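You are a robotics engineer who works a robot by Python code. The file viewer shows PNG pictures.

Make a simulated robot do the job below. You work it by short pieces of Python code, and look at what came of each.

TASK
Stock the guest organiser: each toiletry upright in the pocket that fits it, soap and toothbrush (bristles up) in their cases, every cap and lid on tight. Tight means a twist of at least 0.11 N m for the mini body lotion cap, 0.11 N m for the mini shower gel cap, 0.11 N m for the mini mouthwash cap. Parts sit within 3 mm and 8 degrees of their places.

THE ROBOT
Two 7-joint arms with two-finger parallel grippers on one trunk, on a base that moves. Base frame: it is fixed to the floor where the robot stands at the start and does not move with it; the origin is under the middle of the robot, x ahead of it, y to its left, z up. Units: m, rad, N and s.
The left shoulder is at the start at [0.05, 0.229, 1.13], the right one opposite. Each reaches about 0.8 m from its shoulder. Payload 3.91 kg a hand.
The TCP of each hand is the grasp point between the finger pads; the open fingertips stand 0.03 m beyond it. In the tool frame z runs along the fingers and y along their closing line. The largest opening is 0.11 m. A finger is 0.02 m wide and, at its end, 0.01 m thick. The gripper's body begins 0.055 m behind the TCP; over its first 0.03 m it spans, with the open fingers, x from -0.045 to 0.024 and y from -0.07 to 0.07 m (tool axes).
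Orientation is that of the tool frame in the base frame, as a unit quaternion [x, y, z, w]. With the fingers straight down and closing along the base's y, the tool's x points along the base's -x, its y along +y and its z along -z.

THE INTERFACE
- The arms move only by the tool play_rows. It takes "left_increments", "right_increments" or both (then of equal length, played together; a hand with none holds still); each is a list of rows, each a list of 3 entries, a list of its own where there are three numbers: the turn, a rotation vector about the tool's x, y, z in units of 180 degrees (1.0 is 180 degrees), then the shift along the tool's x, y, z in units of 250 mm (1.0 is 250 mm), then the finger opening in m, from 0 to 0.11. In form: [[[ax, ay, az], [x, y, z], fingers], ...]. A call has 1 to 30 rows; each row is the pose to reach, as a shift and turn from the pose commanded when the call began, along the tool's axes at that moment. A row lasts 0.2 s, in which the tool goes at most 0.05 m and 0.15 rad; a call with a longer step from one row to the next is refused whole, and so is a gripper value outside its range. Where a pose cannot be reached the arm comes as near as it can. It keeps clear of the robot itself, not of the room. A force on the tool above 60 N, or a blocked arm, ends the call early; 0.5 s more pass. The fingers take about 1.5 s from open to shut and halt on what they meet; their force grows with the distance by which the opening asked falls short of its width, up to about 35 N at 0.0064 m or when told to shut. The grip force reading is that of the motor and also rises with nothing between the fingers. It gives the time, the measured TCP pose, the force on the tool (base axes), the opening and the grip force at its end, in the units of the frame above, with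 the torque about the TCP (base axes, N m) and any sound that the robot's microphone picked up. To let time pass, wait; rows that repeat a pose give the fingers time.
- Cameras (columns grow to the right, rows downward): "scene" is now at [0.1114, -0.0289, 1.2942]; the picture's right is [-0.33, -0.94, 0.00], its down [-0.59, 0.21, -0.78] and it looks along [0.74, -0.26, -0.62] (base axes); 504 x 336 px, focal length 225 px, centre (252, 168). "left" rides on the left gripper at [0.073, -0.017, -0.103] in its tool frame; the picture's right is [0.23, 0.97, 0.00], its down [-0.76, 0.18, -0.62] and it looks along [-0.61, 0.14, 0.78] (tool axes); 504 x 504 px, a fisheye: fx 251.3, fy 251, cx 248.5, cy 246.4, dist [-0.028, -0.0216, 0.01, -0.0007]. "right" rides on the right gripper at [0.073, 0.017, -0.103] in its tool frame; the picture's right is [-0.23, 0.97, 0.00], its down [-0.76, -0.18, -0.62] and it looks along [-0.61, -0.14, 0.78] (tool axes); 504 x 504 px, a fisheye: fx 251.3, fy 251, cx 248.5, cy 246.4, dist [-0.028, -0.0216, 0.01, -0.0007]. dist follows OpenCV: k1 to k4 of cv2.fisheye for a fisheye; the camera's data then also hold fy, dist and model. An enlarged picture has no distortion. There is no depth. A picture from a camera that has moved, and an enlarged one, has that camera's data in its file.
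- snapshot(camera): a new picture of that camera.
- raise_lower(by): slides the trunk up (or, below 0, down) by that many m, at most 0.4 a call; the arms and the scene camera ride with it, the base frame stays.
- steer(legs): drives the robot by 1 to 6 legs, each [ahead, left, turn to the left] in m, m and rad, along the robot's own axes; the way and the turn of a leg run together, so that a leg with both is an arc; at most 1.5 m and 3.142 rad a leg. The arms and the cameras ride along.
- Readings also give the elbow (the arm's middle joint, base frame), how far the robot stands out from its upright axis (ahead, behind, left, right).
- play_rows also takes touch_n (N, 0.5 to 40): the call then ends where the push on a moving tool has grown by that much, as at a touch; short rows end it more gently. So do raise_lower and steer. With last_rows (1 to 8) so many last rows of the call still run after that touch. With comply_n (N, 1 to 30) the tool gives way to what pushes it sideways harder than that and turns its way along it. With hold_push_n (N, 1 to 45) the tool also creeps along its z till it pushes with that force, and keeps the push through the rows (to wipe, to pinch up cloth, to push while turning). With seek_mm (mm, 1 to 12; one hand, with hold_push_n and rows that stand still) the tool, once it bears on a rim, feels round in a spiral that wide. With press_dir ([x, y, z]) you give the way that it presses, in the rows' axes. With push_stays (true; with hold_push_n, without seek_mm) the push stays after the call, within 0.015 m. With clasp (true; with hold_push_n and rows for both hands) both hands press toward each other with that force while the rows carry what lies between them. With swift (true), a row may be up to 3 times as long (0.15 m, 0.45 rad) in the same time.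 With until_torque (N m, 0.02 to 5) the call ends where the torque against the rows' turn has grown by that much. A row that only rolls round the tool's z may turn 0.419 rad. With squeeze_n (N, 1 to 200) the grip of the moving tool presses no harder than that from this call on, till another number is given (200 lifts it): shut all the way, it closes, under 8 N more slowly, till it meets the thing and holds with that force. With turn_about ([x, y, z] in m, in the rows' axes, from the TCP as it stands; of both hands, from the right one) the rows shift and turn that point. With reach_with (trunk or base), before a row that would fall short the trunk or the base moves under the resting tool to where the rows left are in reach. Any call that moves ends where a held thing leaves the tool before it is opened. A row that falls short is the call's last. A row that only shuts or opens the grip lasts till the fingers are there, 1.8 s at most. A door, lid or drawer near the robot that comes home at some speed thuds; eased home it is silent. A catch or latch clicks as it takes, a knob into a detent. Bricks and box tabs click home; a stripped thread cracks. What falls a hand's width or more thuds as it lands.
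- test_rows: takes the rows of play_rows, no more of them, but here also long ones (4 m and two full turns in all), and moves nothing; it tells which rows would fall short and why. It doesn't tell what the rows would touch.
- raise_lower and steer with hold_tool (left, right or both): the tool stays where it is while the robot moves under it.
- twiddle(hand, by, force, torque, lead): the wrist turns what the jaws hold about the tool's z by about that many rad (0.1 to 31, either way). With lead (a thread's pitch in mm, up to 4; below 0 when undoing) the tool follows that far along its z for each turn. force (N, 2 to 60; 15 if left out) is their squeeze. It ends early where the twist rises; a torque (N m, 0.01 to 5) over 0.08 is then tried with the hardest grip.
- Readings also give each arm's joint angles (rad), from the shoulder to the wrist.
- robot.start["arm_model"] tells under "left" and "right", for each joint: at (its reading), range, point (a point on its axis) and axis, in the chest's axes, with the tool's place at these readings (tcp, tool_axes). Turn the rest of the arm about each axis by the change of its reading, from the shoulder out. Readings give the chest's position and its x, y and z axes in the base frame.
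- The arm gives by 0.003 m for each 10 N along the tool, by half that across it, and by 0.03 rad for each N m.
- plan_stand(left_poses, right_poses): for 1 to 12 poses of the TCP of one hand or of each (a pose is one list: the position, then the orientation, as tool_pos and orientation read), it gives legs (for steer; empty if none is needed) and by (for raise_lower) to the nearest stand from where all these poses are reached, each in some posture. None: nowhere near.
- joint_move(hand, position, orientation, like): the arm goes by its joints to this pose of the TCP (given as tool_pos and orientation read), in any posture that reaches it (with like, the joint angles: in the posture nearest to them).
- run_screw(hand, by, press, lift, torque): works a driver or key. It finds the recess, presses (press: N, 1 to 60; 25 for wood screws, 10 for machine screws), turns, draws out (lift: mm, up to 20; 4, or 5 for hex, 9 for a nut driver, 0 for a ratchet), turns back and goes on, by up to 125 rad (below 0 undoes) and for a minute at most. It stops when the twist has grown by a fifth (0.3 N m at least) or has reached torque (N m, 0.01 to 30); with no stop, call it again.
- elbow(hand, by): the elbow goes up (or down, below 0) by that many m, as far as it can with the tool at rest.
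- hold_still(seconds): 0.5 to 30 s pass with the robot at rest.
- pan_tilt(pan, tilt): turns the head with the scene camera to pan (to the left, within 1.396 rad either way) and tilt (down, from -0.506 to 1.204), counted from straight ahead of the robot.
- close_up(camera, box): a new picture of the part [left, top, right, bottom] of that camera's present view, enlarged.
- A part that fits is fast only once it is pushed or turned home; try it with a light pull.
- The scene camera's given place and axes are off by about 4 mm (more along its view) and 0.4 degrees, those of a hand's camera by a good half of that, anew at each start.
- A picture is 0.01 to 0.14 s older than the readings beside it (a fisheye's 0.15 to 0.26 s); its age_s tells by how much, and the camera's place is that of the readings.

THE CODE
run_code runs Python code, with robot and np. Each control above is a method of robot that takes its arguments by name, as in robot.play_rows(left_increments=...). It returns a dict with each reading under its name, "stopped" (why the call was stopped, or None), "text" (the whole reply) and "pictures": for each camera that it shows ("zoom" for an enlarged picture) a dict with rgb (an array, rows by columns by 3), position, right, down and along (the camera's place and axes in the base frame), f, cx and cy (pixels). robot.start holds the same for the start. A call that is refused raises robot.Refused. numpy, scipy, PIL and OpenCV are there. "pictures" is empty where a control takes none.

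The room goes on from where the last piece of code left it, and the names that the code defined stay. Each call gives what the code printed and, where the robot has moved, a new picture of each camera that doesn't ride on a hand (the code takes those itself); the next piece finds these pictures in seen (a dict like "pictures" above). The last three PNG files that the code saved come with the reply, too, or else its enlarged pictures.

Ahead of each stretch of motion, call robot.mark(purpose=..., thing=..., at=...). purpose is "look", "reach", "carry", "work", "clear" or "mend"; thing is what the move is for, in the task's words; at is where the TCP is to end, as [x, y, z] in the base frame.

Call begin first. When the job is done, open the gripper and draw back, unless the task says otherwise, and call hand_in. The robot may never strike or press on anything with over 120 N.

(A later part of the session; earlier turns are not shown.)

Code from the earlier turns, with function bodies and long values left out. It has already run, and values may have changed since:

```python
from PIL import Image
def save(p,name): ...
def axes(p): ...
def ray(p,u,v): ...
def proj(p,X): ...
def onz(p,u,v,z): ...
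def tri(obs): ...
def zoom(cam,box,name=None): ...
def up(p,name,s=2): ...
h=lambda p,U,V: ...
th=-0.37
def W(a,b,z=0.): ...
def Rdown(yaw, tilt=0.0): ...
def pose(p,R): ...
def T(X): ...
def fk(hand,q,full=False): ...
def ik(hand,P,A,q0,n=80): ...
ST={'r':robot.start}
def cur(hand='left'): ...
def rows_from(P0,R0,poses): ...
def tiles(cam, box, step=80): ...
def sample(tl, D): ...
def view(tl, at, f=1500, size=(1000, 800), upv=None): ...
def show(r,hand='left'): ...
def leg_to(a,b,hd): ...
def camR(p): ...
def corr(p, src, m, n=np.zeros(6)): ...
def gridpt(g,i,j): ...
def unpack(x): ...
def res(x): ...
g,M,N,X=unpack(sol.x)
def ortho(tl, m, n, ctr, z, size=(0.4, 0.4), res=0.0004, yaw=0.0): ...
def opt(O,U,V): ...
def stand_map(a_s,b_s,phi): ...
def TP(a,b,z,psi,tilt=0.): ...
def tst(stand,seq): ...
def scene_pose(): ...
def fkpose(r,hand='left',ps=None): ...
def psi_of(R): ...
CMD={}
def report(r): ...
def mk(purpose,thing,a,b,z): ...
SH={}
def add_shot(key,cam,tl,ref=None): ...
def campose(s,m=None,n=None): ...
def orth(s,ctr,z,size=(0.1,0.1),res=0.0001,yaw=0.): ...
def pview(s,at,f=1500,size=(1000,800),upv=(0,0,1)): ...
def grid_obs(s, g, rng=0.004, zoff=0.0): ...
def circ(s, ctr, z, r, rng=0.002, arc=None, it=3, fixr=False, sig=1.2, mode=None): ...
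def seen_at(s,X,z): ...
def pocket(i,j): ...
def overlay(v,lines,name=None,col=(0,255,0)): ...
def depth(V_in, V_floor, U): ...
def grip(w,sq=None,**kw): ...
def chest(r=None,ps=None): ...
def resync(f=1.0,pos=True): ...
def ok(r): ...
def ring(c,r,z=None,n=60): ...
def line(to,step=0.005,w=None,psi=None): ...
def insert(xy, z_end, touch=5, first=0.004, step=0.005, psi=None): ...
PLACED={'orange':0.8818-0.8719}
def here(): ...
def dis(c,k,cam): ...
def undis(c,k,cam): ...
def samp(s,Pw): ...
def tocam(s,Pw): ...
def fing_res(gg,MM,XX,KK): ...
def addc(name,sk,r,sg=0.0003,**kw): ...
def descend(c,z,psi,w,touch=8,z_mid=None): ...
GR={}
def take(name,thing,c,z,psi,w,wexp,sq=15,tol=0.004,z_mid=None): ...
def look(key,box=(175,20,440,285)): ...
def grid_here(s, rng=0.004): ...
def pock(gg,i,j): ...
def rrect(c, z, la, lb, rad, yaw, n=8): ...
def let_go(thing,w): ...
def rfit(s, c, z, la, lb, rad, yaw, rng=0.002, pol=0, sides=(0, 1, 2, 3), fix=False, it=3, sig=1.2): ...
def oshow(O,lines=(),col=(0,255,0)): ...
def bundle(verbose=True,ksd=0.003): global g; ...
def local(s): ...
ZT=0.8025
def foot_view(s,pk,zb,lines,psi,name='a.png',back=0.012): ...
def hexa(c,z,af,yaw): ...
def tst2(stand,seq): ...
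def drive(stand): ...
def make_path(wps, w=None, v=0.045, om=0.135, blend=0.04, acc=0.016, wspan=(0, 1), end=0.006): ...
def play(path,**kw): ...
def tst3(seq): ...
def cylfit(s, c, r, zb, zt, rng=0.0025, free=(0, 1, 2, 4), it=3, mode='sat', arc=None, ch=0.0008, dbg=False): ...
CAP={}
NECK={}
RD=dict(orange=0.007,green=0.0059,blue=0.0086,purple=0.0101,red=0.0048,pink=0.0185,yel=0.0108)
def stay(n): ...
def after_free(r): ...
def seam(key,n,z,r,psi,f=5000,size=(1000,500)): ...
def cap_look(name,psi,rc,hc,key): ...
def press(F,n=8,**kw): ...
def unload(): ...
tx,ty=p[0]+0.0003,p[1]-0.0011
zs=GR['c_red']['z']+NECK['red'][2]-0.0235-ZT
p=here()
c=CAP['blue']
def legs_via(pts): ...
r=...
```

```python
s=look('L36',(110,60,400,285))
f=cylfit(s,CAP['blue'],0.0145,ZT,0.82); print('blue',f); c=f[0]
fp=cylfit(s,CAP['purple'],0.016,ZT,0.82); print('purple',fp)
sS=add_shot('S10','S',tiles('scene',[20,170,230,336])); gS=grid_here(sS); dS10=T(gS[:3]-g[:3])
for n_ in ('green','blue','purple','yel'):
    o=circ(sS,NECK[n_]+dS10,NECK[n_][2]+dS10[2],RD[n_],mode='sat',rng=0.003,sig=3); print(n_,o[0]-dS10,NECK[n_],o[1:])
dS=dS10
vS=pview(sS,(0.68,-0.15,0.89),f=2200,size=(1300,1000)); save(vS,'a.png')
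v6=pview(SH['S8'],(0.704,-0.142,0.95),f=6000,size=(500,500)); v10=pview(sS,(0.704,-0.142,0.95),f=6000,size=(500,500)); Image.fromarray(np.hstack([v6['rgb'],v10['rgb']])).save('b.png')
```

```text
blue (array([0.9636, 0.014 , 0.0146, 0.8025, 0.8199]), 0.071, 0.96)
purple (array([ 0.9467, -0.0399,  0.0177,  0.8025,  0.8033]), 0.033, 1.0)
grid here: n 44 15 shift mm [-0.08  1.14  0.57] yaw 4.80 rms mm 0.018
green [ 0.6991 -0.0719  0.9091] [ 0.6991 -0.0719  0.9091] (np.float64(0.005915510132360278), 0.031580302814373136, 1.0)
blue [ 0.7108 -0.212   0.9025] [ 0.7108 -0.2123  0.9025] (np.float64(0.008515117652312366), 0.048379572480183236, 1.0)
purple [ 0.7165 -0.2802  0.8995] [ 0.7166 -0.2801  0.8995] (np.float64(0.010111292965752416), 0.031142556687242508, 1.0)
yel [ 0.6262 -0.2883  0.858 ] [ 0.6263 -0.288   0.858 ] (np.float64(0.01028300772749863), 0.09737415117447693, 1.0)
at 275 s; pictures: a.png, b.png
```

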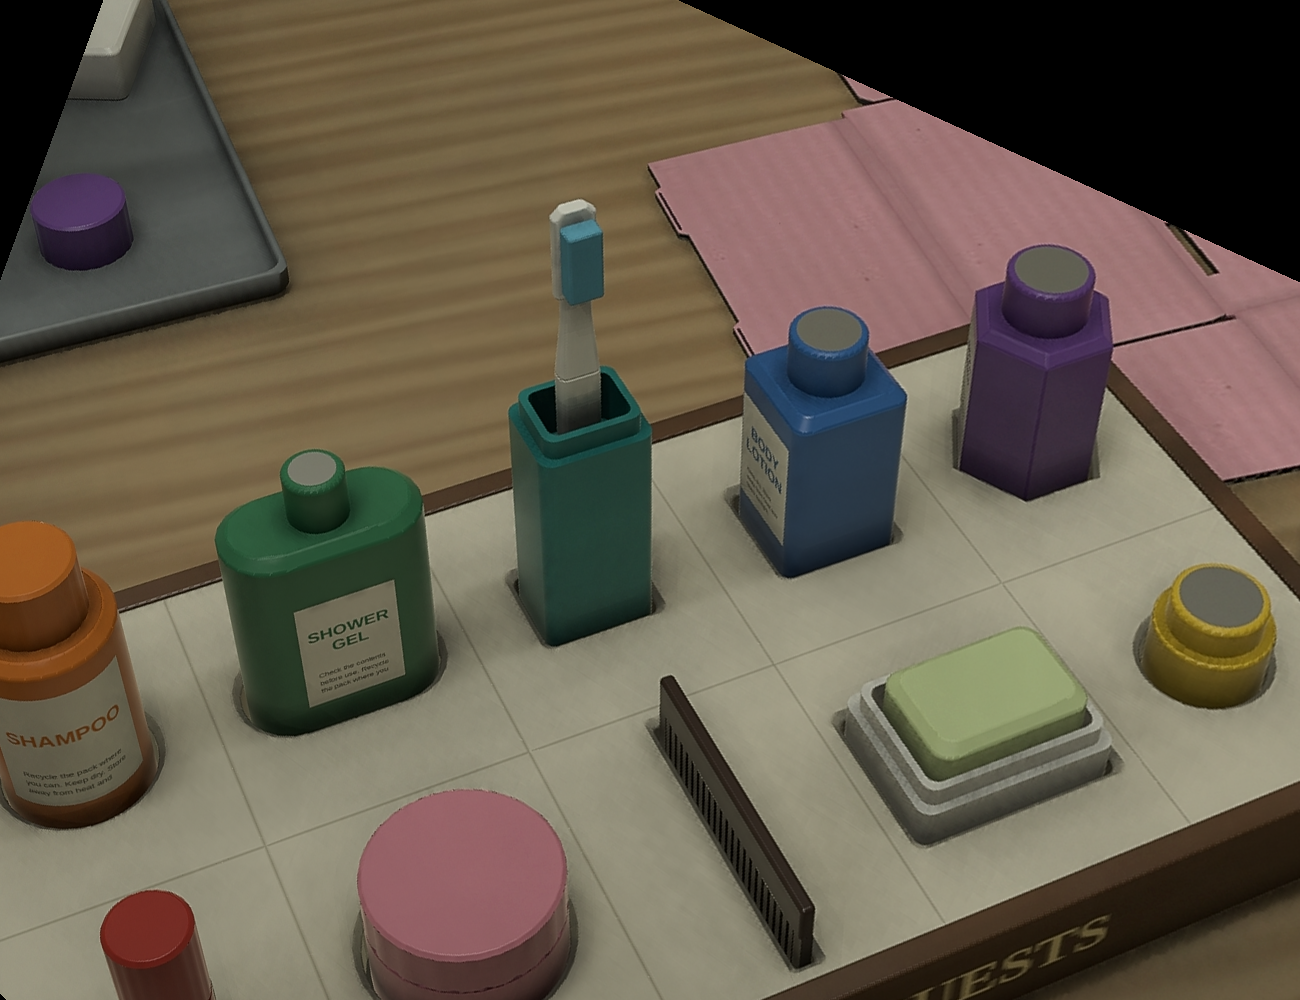

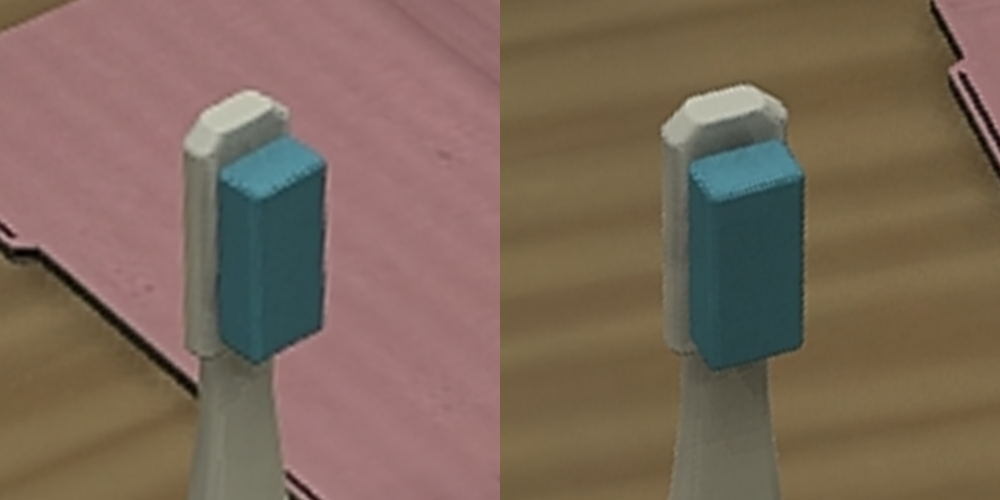

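```python
Xb,e=tri([(v6,235,110),(v10,225,103)]); print('brush top',T(Xb)-dS,e)
Xb2,e=tri([(v6,258,201),(v10,211,203)]); print('bristle corner',T(Xb2)-dS,e)
if take('c_blue','body lotion cap',c,0.838,62,0.044,0.0285,sq=20):
    n=NECK['blue']; zh=GR['c_blue']['z']+(n[2]+0.007-ZT); mk('carry','body lotion cap',n[0],n[1],zh)
    r=play(make_path([(c[0],c[1],0.90,62),(0.81,-0.19,0.972,63),(n[0],n[1],0.972,63.5),(n[0],n[1],zh,63.5)],blend=[0.03,0.07,0.02]))
    if ok(r): s,sS,zb=cap_look('blue',63.5,0.0143,0.0174,'L37')
```

```text
brush top [ 0.7028 -0.1405  0.9671] [0.02, 0.02]
bristle corner [ 0.6937 -0.1364  0.964 ] [0.02, 0.02]
stop: None | T [0.9642 0.0138 0.8385] yawT 61.9 zaxis [ 0.001  0.001 -1.   ] w 0.0439 gf 0.0 F [0.3, -0.1, 0.0] Tq [0.01, 0.0, 0.02]
   q [1.45, 1.895, -1.773, 1.482, -1.503, 1.26, -1.131] elbow [0.777 0.228 1.117] chest [0.2652 0.0886 1.1131] base [0.277, -0.0164, -1.727] clock 277.4
   fk [0.9636 0.013  0.8377] fk-cmd mm [-0.04 -0.97 -0.31] mrad [ 1.9 -0.5 -2.7] | read-fk mm [0.56 0.79 0.81] mrad [-0.6 -1.   1.8]
    ["left joints allow a turn about the tool's z of: [1.745, -4.014]", 'stops so far: 2, the hardest at 70 N']
stop: None | T [0.9641 0.0139 0.8383] yawT 61.9 zaxis [ 0.001  0.001 -1.   ] w 0.0278 gf 20.4 F [-1.0, 0.4, 0.3] Tq [0.01, 0.03, -0.03]
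   q [1.45, 1.895, -1.773, 1.48, -1.503, 1.26, -1.131] elbow [0.777 0.228 1.117] chest [0.2651 0.0887 1.1131] base [0.277, -0.0164, -1.727] clock 278.6
   fk [0.9641 0.0135 0.8378] fk-cmd mm [ 0.5  -0.47 -0.24] mrad [ 2.1 -1.1 -0.8] | read-fk mm [-0.02  0.37  0.54] mrad [-0.8 -0.4 -0.1]
    ["left joints allow a turn about the tool's z of: [1.745, -4.014]", 'stops so far: 2, the hardest at 70 N']
stop: None | T [ 0.7118 -0.2128  0.9439] yawT 63.7 zaxis [ 0.004  0.001 -1.   ] w 0.0278 gf 20.0 F [0.6, -0.2, -1.2] Tq [0.0, -0.01, 0.02]
   q [1.482, 1.361, -1.405, 1.981, -1.56, 1.653, -0.054] elbow [0.809 0.066 1.11 ] chest [0.2651 0.0895 1.115 ] base [0.277, -0.0164, -1.727] clock 281.7
   fk [ 0.7111 -0.2126  0.9446] fk-cmd mm [ 0.3  -0.36 -0.15] mrad [ 1.1 -4.4  2. ] | read-fk mm [ 0.74 -0.16 -0.74] mrad [0.1 0.1 0.7]
    ["left joints allow a turn about the tool's z of: [2.793, -2.967]", 'stops so far: 2, the hardest at 70 N']
tool [ 0.7111 -0.2126  0.9446] neck [ 0.7108 -0.2123  0.9025] cap bottom z 0.9093825298588223
at 282 s; pictures: scene, a.png
```

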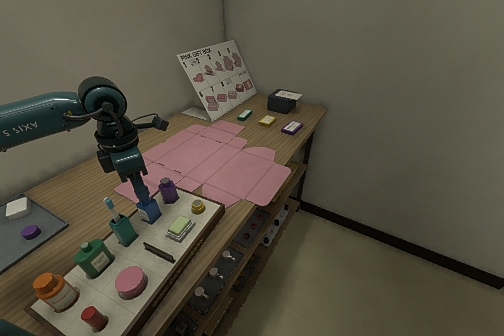

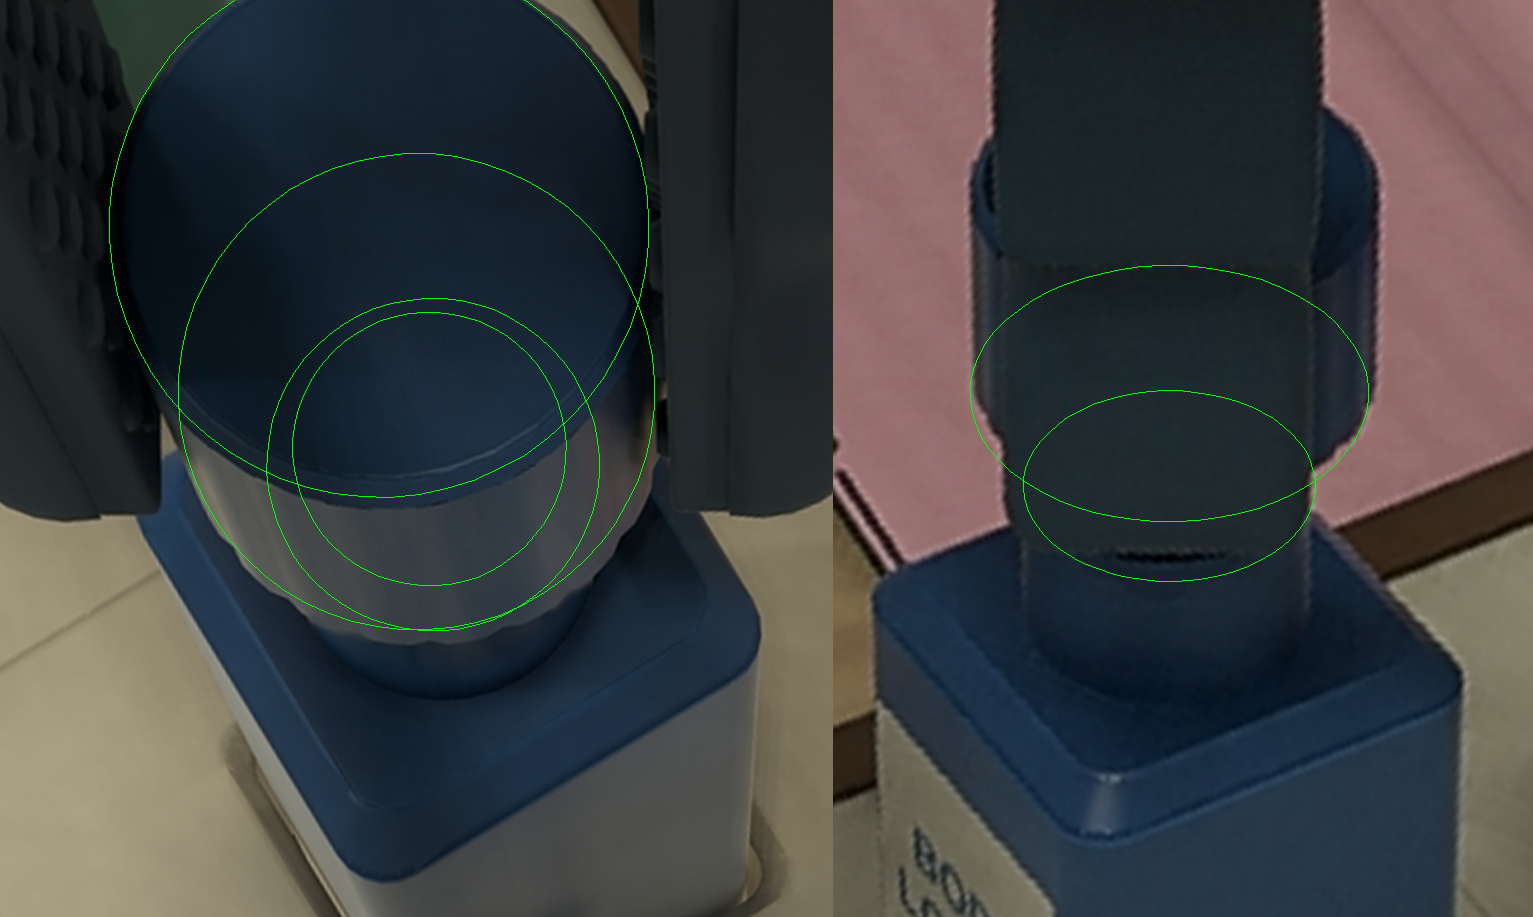

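```python
p=here(); tx,ty=p[0]-0.0003,p[1]+0.0008; zs=GR['c_blue']['z']+NECK['blue'][2]-0.0150-ZT
mk('carry','body lotion cap',tx,ty,zs+0.003)
r=insert((tx,ty),zs-0.004,touch=4,first=0.002,step=0.003); print('above seat mm',(here()[2]-zs)*1e3)
def side(n,z,f=8000,size=(700,600)):
    ps=scene_pose(); at=np.r_[n[:2],z]; uv=proj(ps,W(*at)); sS=add_shot('ts','S',tiles('scene',[uv[0]-42,uv[1]-28,uv[0]+42,uv[1]+28])); return pview(sS,at,f=f,size=size)['rgb']
A_=side(NECK['blue'],0.895); B_=seam('t',NECK['blue'],0.892,0.012,63.5,f=2600,size=(800,600)); Image.fromarray(np.hstack([A_,B_])).save('a.png')
```

```text
stop: stopped in row 8 (left hand): the force on the tool changed by as much as was asked; the commanded pose now lies on the row's line, as far along as the tool got | T [ 0.7101 -0.2112  0.9293] yawT 63.7 zaxis [ 0.003  0.003 -1.   ] w 0.0278 gf 20.1 F [0.7, 0.1, 0.2] Tq [0.02, 0.05, 0.03]
   q [1.447, 1.365, -1.421, 1.988, -1.585, 1.611, -0.052] elbow [0.81  0.069 1.107] chest [0.2649 0.0896 1.1149] base [0.277, -0.0164, -1.727] clock 283.9
   fk [ 0.7101 -0.2115  0.928 ] fk-cmd mm [-0.36 -0.02  9.17] mrad [ 2.7 -4.   1.9] | read-fk mm [0.   0.3  1.34] mrad [-0.1  1.1  0.7]
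    ["left joints allow a turn about the tool's z of: [2.793, -2.967]", 'stops so far: 2, the hardest at 70 N', "stopped in row 8 (left hand): the force on the tool changed by as much as was asked; the commanded pose now lies on the row's line, as far along as the tool got"]
above seat mm 5.165249942533201
at 284 s; pictures: scene, a.png
```

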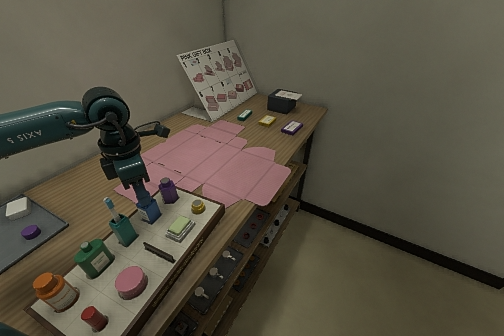

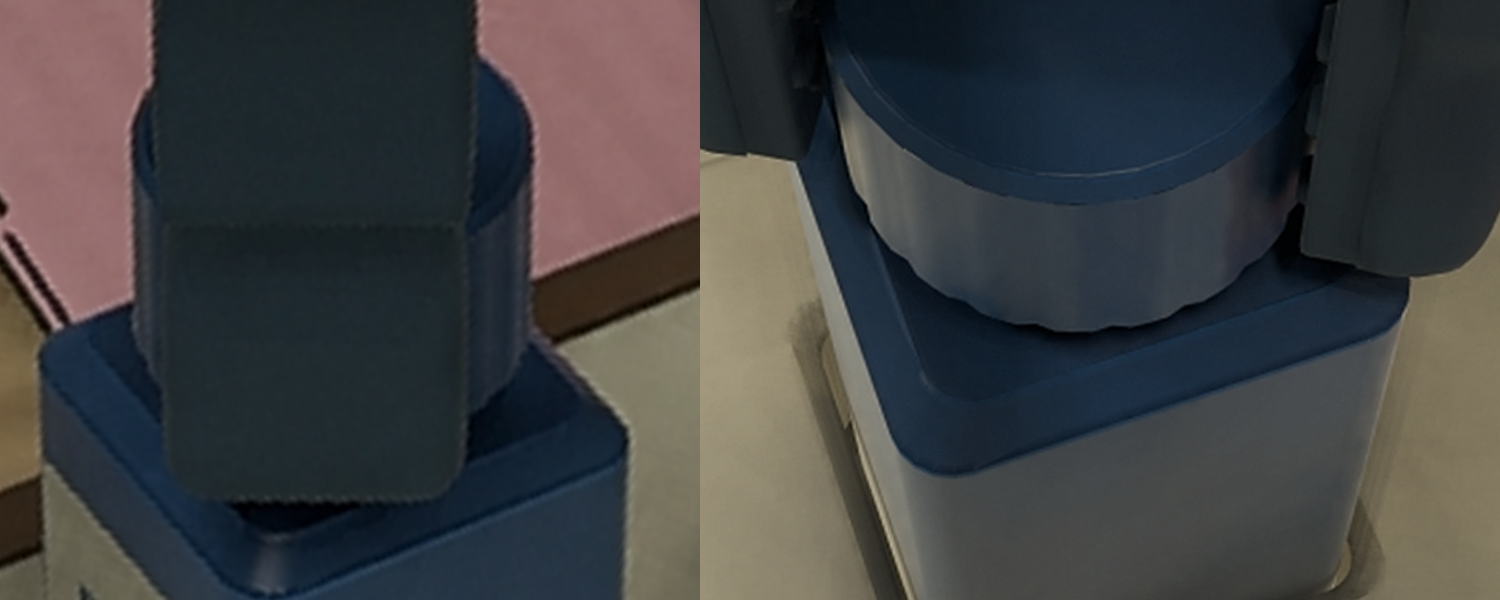

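```python
import inspect
print(GR['c_blue'])
im=side(NECK['blue'],0.90,f=6000,size=(800,700))
Image.fromarray(np.array(im)).save('a.png')
```

```text
{'P': array([ 0.9038, -0.3361,  0.8378]), 'R': Rotation.from_matrix(array([[-0.7575, -0.6529,  0.0018],
                            [-0.6529,  0.7575,  0.0016],
                            [-0.0024,  0.    , -1.    ]])), 'c': array([0.9636, 0.014 , 0.0146, 0.8025, 0.8199]), 'w': 0.0278, 'z': np.float64(0.8377584354237857)}
at 284 s; pictures: a.png
```

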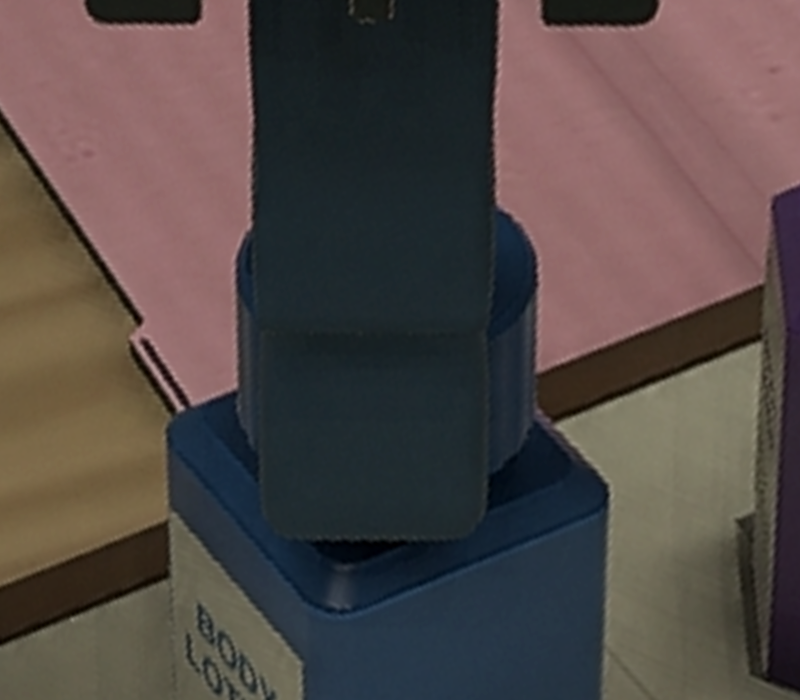

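```python
p=here(); mk('work','mini body lotion cap',p[0],p[1],p[2]-0.003)
r=robot.twiddle(hand='left',by=9.0,force=15,torque=0.16,lead=3.0)
print(r['text'])
report(r)
im=side(NECK['blue'],0.90,f=6000,size=(800,700))
Image.fromarray(np.array(im)).save('a.png')
```

```text
clock: 320.1
left_tool_pos: [0.5856, -0.4551, 0.9232]
left_orientation: [-0.548, 0.837, 0.0, 0.004]
left_ft_force: [0.2, 0.0, 1.0]
left_mean force: [0.04, -0.09, 0.0]
left_ft_torque: [0.04, 0.01, 0.02]
left_width: 0.0442
left_gripper_force: 0.1
left_joint angles: [0.972, 1.312, -0.888, 1.983, -1.665, 1.724, 0.358]
left_elbow: [0.777, -0.229, 1.0706]
right_tool_pos: [-0.0706, -0.3435, 1.1552]
right_orientation: [0.761, 0.649, 0.001, 0.0]
right_ft_force: [-0.7, 0.4, -0.4]
right_mean force: [-0.01, 0.05, -0.08]
right_ft_torque: [-0.03, -0.03, 0.01]
right_width: 0.1101
right_gripper_force: 0.1
right_joint angles: [-0.271, 2.32, 0.621, 1.808, -0.82, 1.604, -2.548]
right_elbow: [-0.1812, -0.0652, 1.3221]
trunk travel left (down, up): [-0.335, 0.168]
robot x, y, heading: [0.277, -0.0164, -1.727]
stands out: [0.49, 0.295, 0.592, 0.523]
chest position: [0.2794, -0.0124, 1.115]
chest axes: [[-0.1571, -0.9876, 0.0], [0.9876, -0.1571, 0.0], [0.0, 0.0, 1.0]]
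head pan, tilt: [0.298, 0.67]
stops so far: 2, the hardest at 70 N
fingers rolled: 9.006
strokes: 5
stop: None | T [ 0.7105 -0.2125  0.9232] yawT 87.6 zaxis [ 0.005  0.007 -1.   ] w 0.0442 gf 0.1 F [0.2, 0.0, 1.0] Tq [0.04, 0.01, 0.02]
   q [0.972, 1.312, -0.888, 1.983, -1.665, 1.724, 0.358] elbow [0.807 0.067 1.071] chest [0.265  0.0895 1.115 ] base [0.277, -0.0164, -1.727] clock 320.1
   fk [ 0.7099 -0.2125  0.9244] fk-cmd mm [-0.56 -1.01 -3.55] mrad [  4.1  -2.9 419.5] | read-fk mm [ 0.62 -0.05 -1.21] mrad [ 1.9 -2.7  1.5]
    ['stops so far: 2, the hardest at 70 N', 'fingers rolled: 9.006', 'strokes: 5']
at 320 s; pictures: scene, a.png
```

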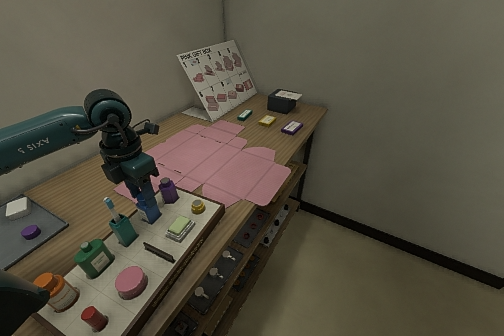

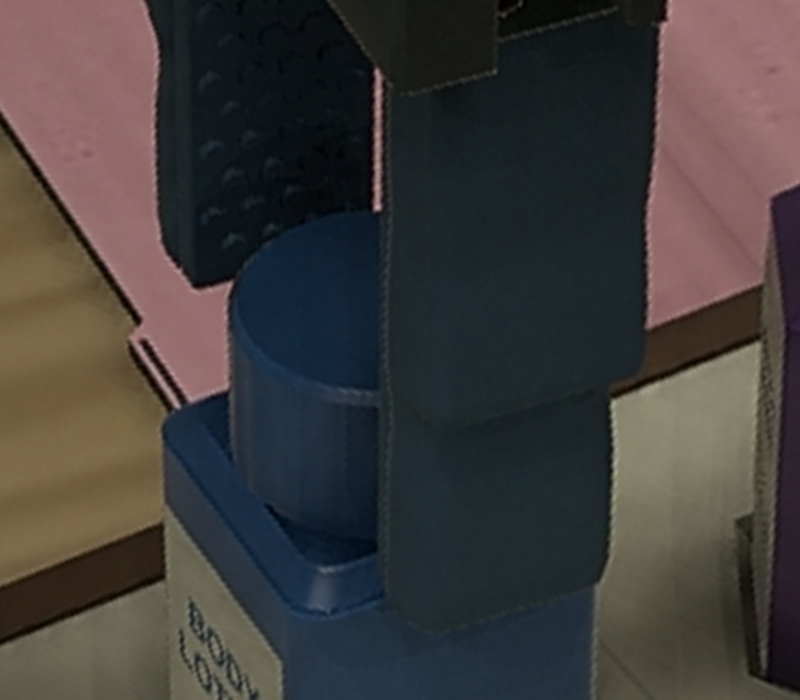

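```python
def resync(r):
    CMD['P'],CMD['R']=ST['fk'][0].copy(),ST['fk'][1]; CMD['psi']=psi_of(CMD['R']); CMD['w']=r['left_width']; CMD['tilt']=float(np.degrees(np.arcsin(CMD['R'].apply([-1,0,0])[2])))
resync(r); print(CMD['psi'],here())
n=NECK['blue']
s=look('bl_t1',(160,100,340,290))
v=pview(s,np.r_[n[:2],0.900],f=4000,size=(1000,900))
im=overlay(v,[ring(n,0.0146,0.892),ring(n,0.0146,0.9094-0.0008)])
Image.fromarray(np.array(im)).save('a.png')
Image.fromarray(np.array(v['rgb'])).save('b.png')
print(PLACED.get('blue'))
```

```text
87.53814771073134 [ 0.7099 -0.2125  0.9244]
0.00933498041294789
at 320 s; pictures: a.png, b.png
```

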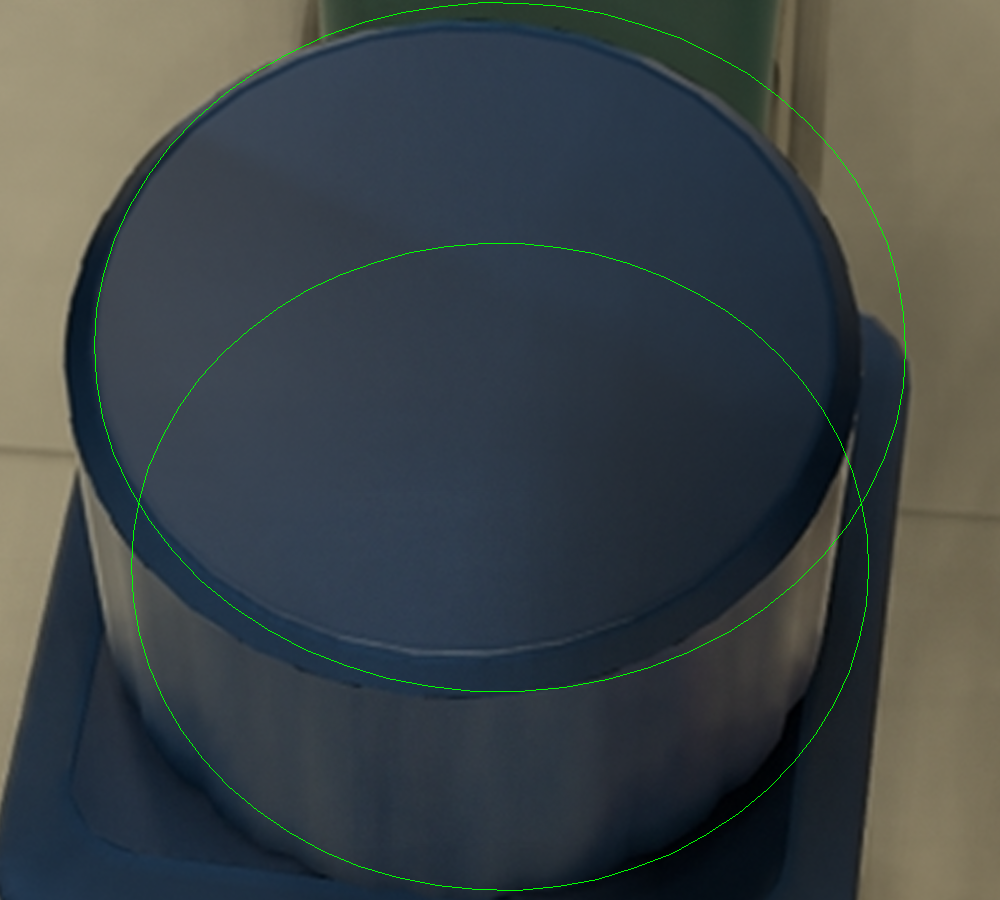

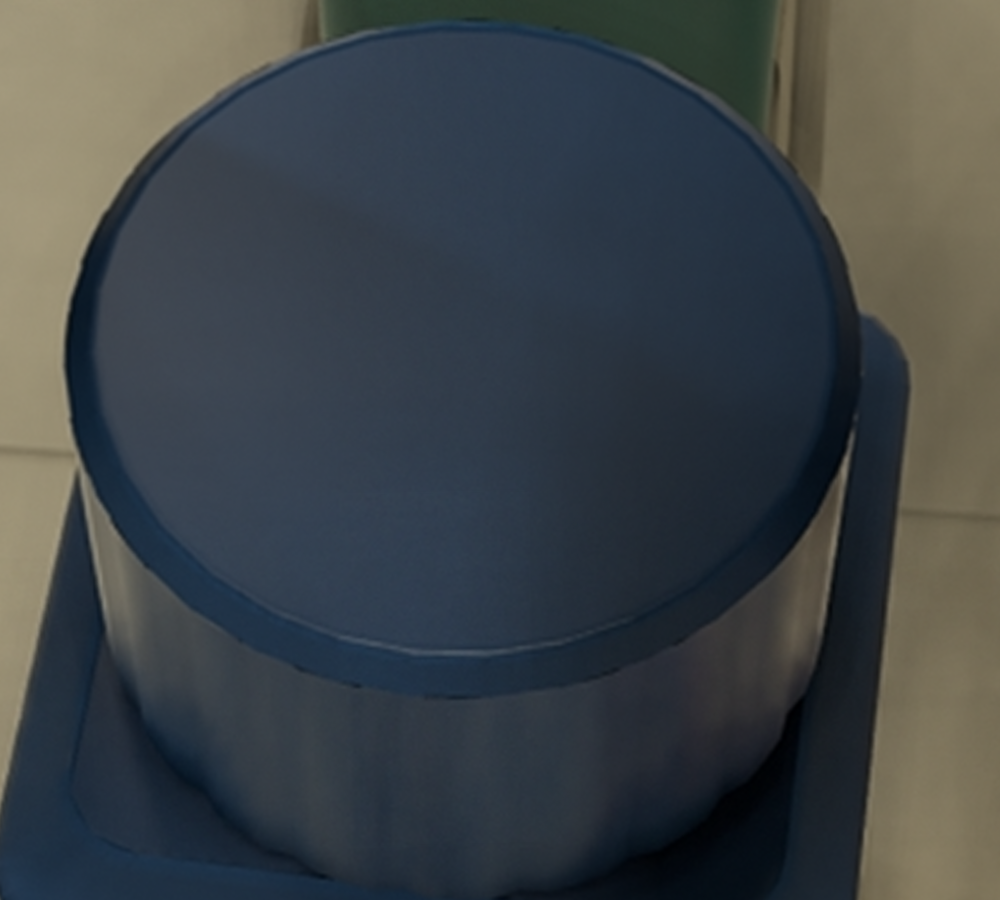

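```python
p=here(); mk('work','mini body lotion cap',p[0],p[1],p[2]-0.001)
r=robot.twiddle(hand='left',by=4.0,force=15,torque=0.16,lead=3.0)
report(r); resync(r); print(r['stopped'], r.get('left_mean force'))
im=side(NECK['blue'],0.90,f=6000,size=(800,700))
Image.fromarray(np.array(im)).save('a.png')
```

```text
stop: the twist at the wrist rose to the torque asked for | T [ 0.7101 -0.2126  0.9228] yawT 64.0 zaxis [ 0.007  0.001 -1.   ] w 0.0438 gf 0.0 F [-0.1, -0.8, 0.9] Tq [0.01, 0.01, 0.0]
   q [0.965, 1.314, -0.883, 1.988, -1.67, 1.723, -0.049] elbow [0.807 0.067 1.071] chest [0.265  0.0895 1.115 ] base [0.277, -0.0164, -1.727] clock 331.9
   fk [ 0.7101 -0.2118  0.9238] fk-cmd mm [ 0.14  0.72 -0.56] mrad [   0.3   -2.6 -408.8] | read-fk mm [ 0.08 -0.82 -1.05] mrad [-2.  -0.8 -1.8]
    ['stops so far: 2, the hardest at 70 N', 'fingers rolled: 0.209', 'strokes: 2', 'stopped: the twist at the wrist rose to the torque asked for']
the twist at the wrist rose to the torque asked for [-0.18, 0.08, -0.21]
at 332 s; pictures: scene, a.png
```

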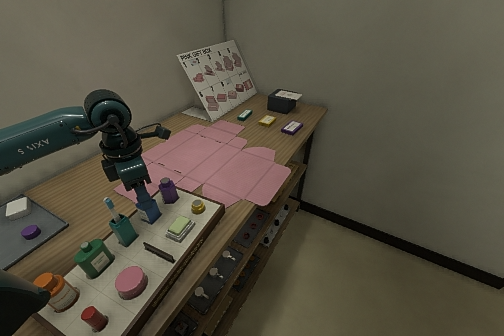

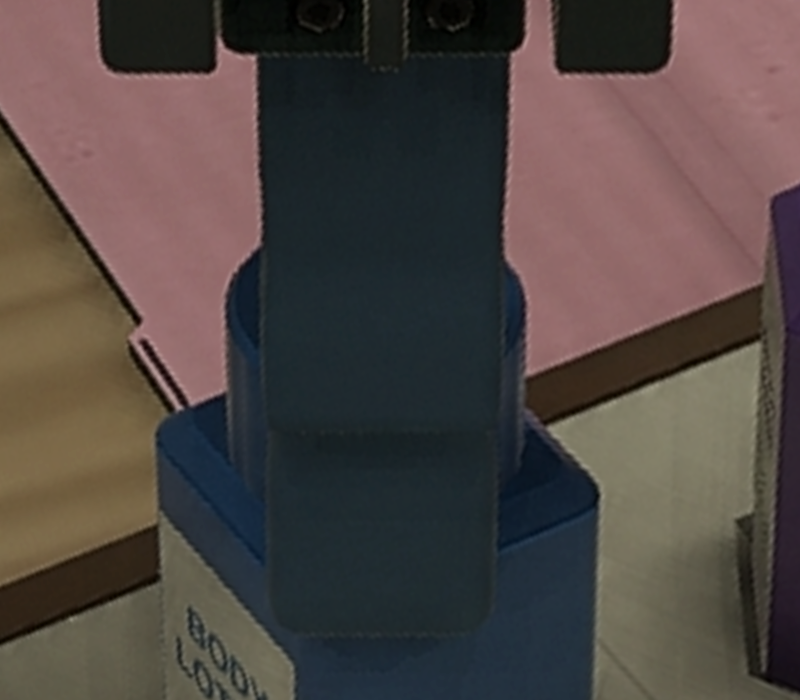

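```python
o=T(scene_pose()['position']); 
for k in ['purple','green','yel']:
    d=NECK[k][:2]-o[:2]; print(k,'scene bearing',np.degrees(np.arctan2(d[1],d[0])))
s=look('bl_t2',(160,100,340,290)); n=NECK['blue']
print(cylfit(s,n,0.0146,0.889,0.9065,free=(0,1,4),mode='int'))
v=pview(s,np.r_[n[:2],0.896],f=3000,size=(900,900)); Image.fromarray(np.array(v['rgb'])).save('b.png')
print(here(),CMD['psi'])
print(tst3([(0.710,-0.212,0.97,64),(0.82,-0.19,0.965,60),(0.9475,-0.043,0.885,58),(0.9475,-0.043,0.838,58)]))
```

```text
purple scene bearing -33.36720089161106
green scene bearing -8.371733618137004
yel scene bearing -41.17824578981275
(array([ 0.7106, -0.2107,  0.0146,  0.889 ,  0.9066]), 0.116, 0.82)
[ 0.7101 -0.2118  0.9238] 64.11554315115873
every row is in reach
at 332 s; pictures: scene, b.png
```

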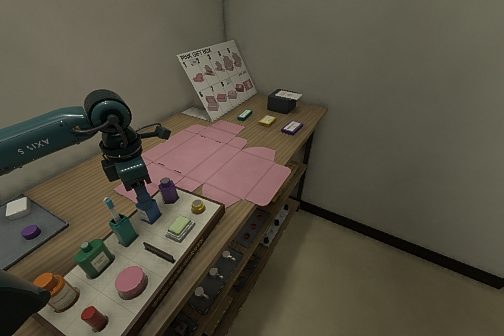

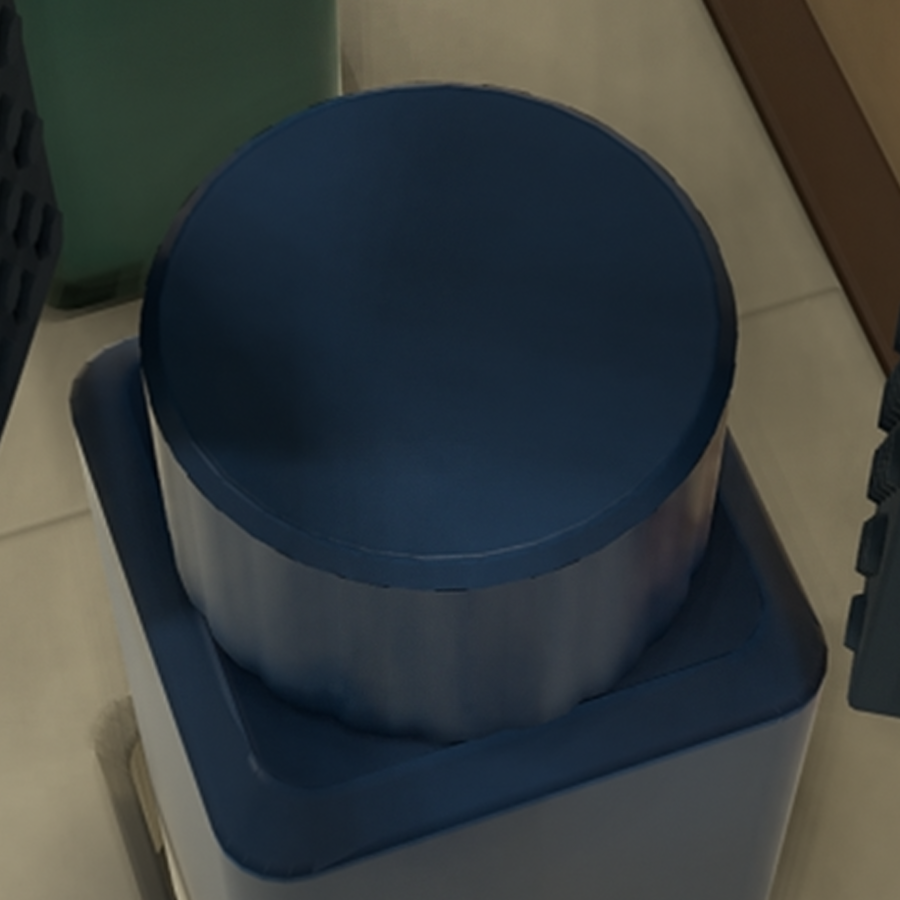

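```python
c=np.array([0.9475,-0.043]); mk('reach','mini mouthwash cap',c[0],c[1],0.838)
r=play(make_path([(0.710,-0.212,0.975,64),(0.82,-0.19,0.97,60),(c[0],c[1],0.925,57),(c[0],c[1],0.885,57)],w=0.056,blend=[0.025,0.05,0.03],wspan=(0.15,1)))
if ok(r):
    s=look('pu_c',(160,130,340,310))
    x,rms,sh=cylfit(s,c,0.016,ZT,ZT+0.0175); print(x,rms,sh)
    v=pview(s,np.r_[c,0.81],f=4000,size=(900,800))
    Image.fromarray(np.array(overlay(v,[ring(x,x[2],x[3]),ring(x,x[2],x[4]-0.0008)]))).save('a.png')
```

```text
stop: None | T [ 0.9479 -0.0436  0.8853] yawT 56.9 zaxis [-0.001  0.002 -1.   ] w 0.056 gf 0.0 F [-0.3, 0.8, 1.1] Tq [0.0, 0.01, -0.01]
   q [0.887, 1.831, -1.22, 1.517, -1.381, 1.271, -1.101] elbow [0.787 0.195 1.162] chest [0.2663 0.0894 1.1168] base [0.277, -0.0164, -1.727] clock 334.6
   fk [ 0.9491 -0.0435  0.886 ] fk-cmd mm [ 1.64 -0.53  1.  ] mrad [ 1.9  2.5 -0.1] | read-fk mm [-1.23 -0.05 -0.7 ] mrad [-0.4 -1.2 -0.8]
    ["left joints allow a turn about the tool's z of: [1.92, -4.014]", 'stops so far: 2, the hardest at 70 N']
[ 0.9472 -0.0427  0.0158  0.8025  0.8201] 0.08 0.96
at 335 s; pictures: scene, a.png
```

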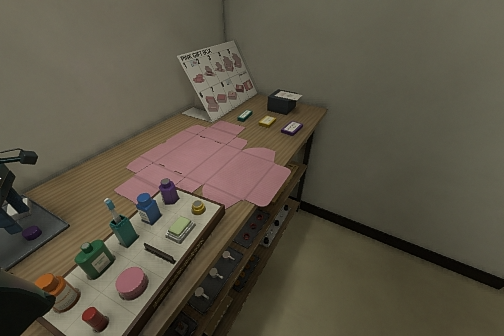

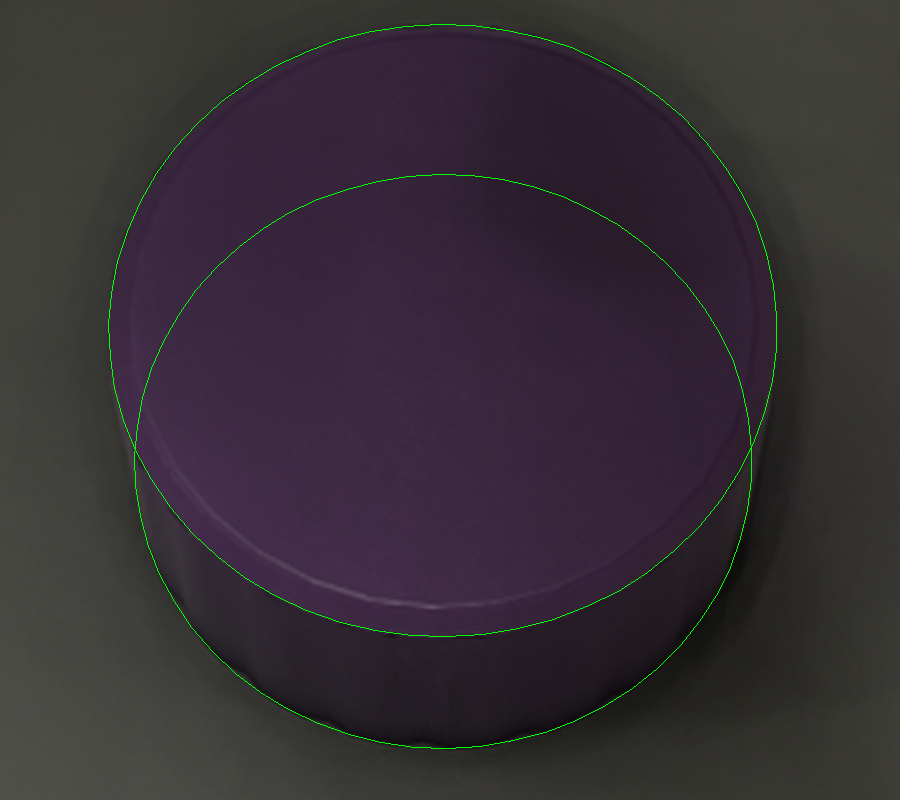

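```python
cP=x.copy()
g=take('c_purple','mini mouthwash cap',cP,0.838,57,0.056,0.0305,sq=20); print(g,GR['c_purple'])
s=look('pu_g',(160,100,340,290))
x2,rms,sh=cylfit(s,cP,0.0158,ZT,ZT+0.0176,free=(0,1)); print(x2,rms,sh, 'off tool mm',((x2[:2]-T(ST['fk'][0])[:2])*1e3).round(2))
v=pview(s,np.r_[cP[:2],0.81],f=3000,size=(900,800))
Image.fromarray(np.array(overlay(v,[ring(x2,x2[2],x2[3]),ring(x2,x2[2],x2[4]-0.0008)]))).save('a.png')
```

```text
stop: None | T [ 0.9461 -0.0447  0.8368] yawT 56.9 zaxis [-0.001  0.002 -1.   ] w 0.056 gf 0.1 F [0.4, -0.2, -0.7] Tq [-0.02, -0.01, 0.05]
   q [0.838, 1.778, -1.306, 1.491, -1.377, 1.136, -1.1] elbow [0.792 0.182 1.151] chest [0.2663 0.0894 1.1168] base [0.277, -0.0164, -1.727] clock 336.9
   fk [ 0.9468 -0.0439  0.8374] fk-cmd mm [-0.43 -1.21 -0.63] mrad [ 2.8  4.2 -0.9] | read-fk mm [-0.72 -0.77 -0.57] mrad [-1.2 -2.9 -0. ]
    ["left joints allow a turn about the tool's z of: [1.92, -4.014]", 'stops so far: 2, the hardest at 70 N']
stop: None | T [ 0.946  -0.0446  0.8366] yawT 56.9 zaxis [-0.001  0.002 -1.   ] w 0.0308 gf 19.9 F [0.0, 1.2, -0.7] Tq [-0.02, 0.0, 0.03]
   q [0.838, 1.778, -1.306, 1.491, -1.377, 1.136, -1.1] elbow [0.792 0.182 1.151] chest [0.2662 0.0894 1.1168] base [0.277, -0.0164, -1.727] clock 338.4
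   fk [ 0.9467 -0.0439  0.8374] fk-cmd mm [-0.53 -1.15 -0.59] mrad [ 2.7  4.1 -0.9] | read-fk mm [-0.75 -0.77 -0.81] mrad [-1.2 -2.8 -0.1]
    ["left joints allow a turn about the tool's z of: [1.92, -4.014]", 'stops so far: 2, the hardest at 70 N']
True {'P': array([ 0.8668, -0.3833,  0.8374]), 'R': Rotation.from_matrix(array([[-0.8116, -0.5843, -0.0028],
                            [-0.5843,  0.8116,  0.004 ],
                            [-0.0001,  0.0049, -1.    ]])), 'c': array([ 0.9472, -0.0427,  0.0158,  0.8025,  0.8201]), 'w': 0.0308, 'z': np.float64(0.8374085595089229)}
[ 0.9471 -0.0423  0.0158  0.8025  0.8201] 0.148 0.74 off tool mm [0.43 1.55]
at 338 s; pictures: scene, a.png
```

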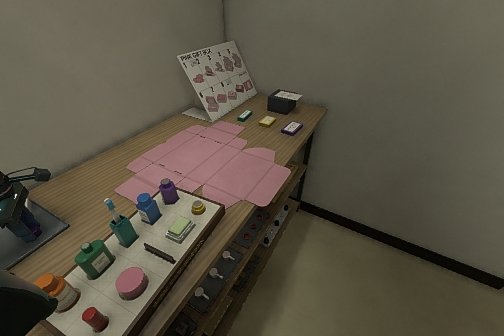

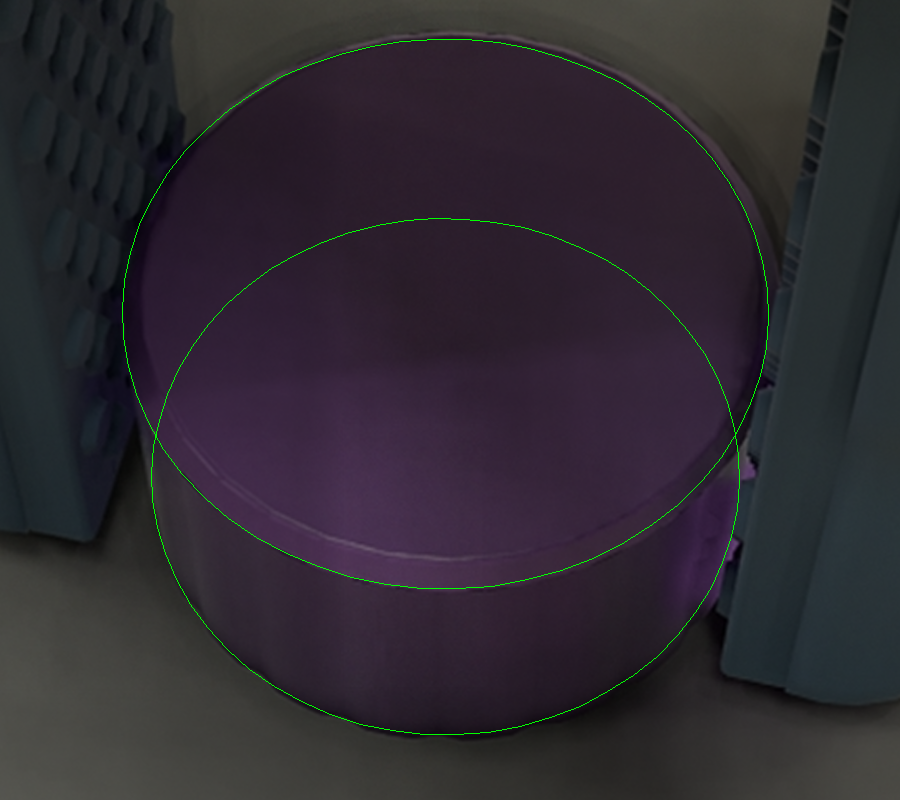

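```python
offP=x2[:2]-T(ST['fk'][0])[:2]
n=NECK['purple']; tg=n[:2]-offP; zh=GR['c_purple']['z']+n[2]+0.007-ZT
mk('carry','mini mouthwash cap',tg[0],tg[1],zh-0.015)
p=here()
r=play(make_path([(p[0],p[1],0.90,57),(0.84,-0.20,0.972,57),(tg[0],tg[1],0.972,57),(tg[0],tg[1],zh,57)],blend=[0.04,0.05,0.02]))
if ok(r): s,sS,zb=cap_look('purple',57,0.0158,0.0176,'pu_h')
```

```text
stop: None | T [ 0.7156 -0.2826  0.9415] yawT 56.9 zaxis [-0.001  0.002 -1.   ] w 0.0308 gf 20.2 F [0.6, -0.1, -1.0] Tq [0.01, -0.03, 0.01]
   q [1.152, 1.091, -0.967, 1.714, -1.726, 1.82, -0.243] elbow [ 0.795 -0.004  1.059] chest [0.2657 0.0894 1.1142] base [0.277, -0.0164, -1.727] clock 341.4
   fk [ 0.7155 -0.282   0.9408] fk-cmd mm [-0.66 -0.42 -0.57] mrad [ 2.3  4.1 -1.2] | read-fk mm [ 0.15 -0.6   0.7 ] mrad [-0.7 -2.8  0.3]
    ["left joints allow a turn about the tool's z of: [2.618, -3.142]", 'stops so far: 2, the hardest at 70 N']
tool [ 0.7155 -0.282   0.9408] neck [ 0.7166 -0.2801  0.8995] cap bottom z 0.9058930630606181
at 341 s; pictures: scene, a.png
```

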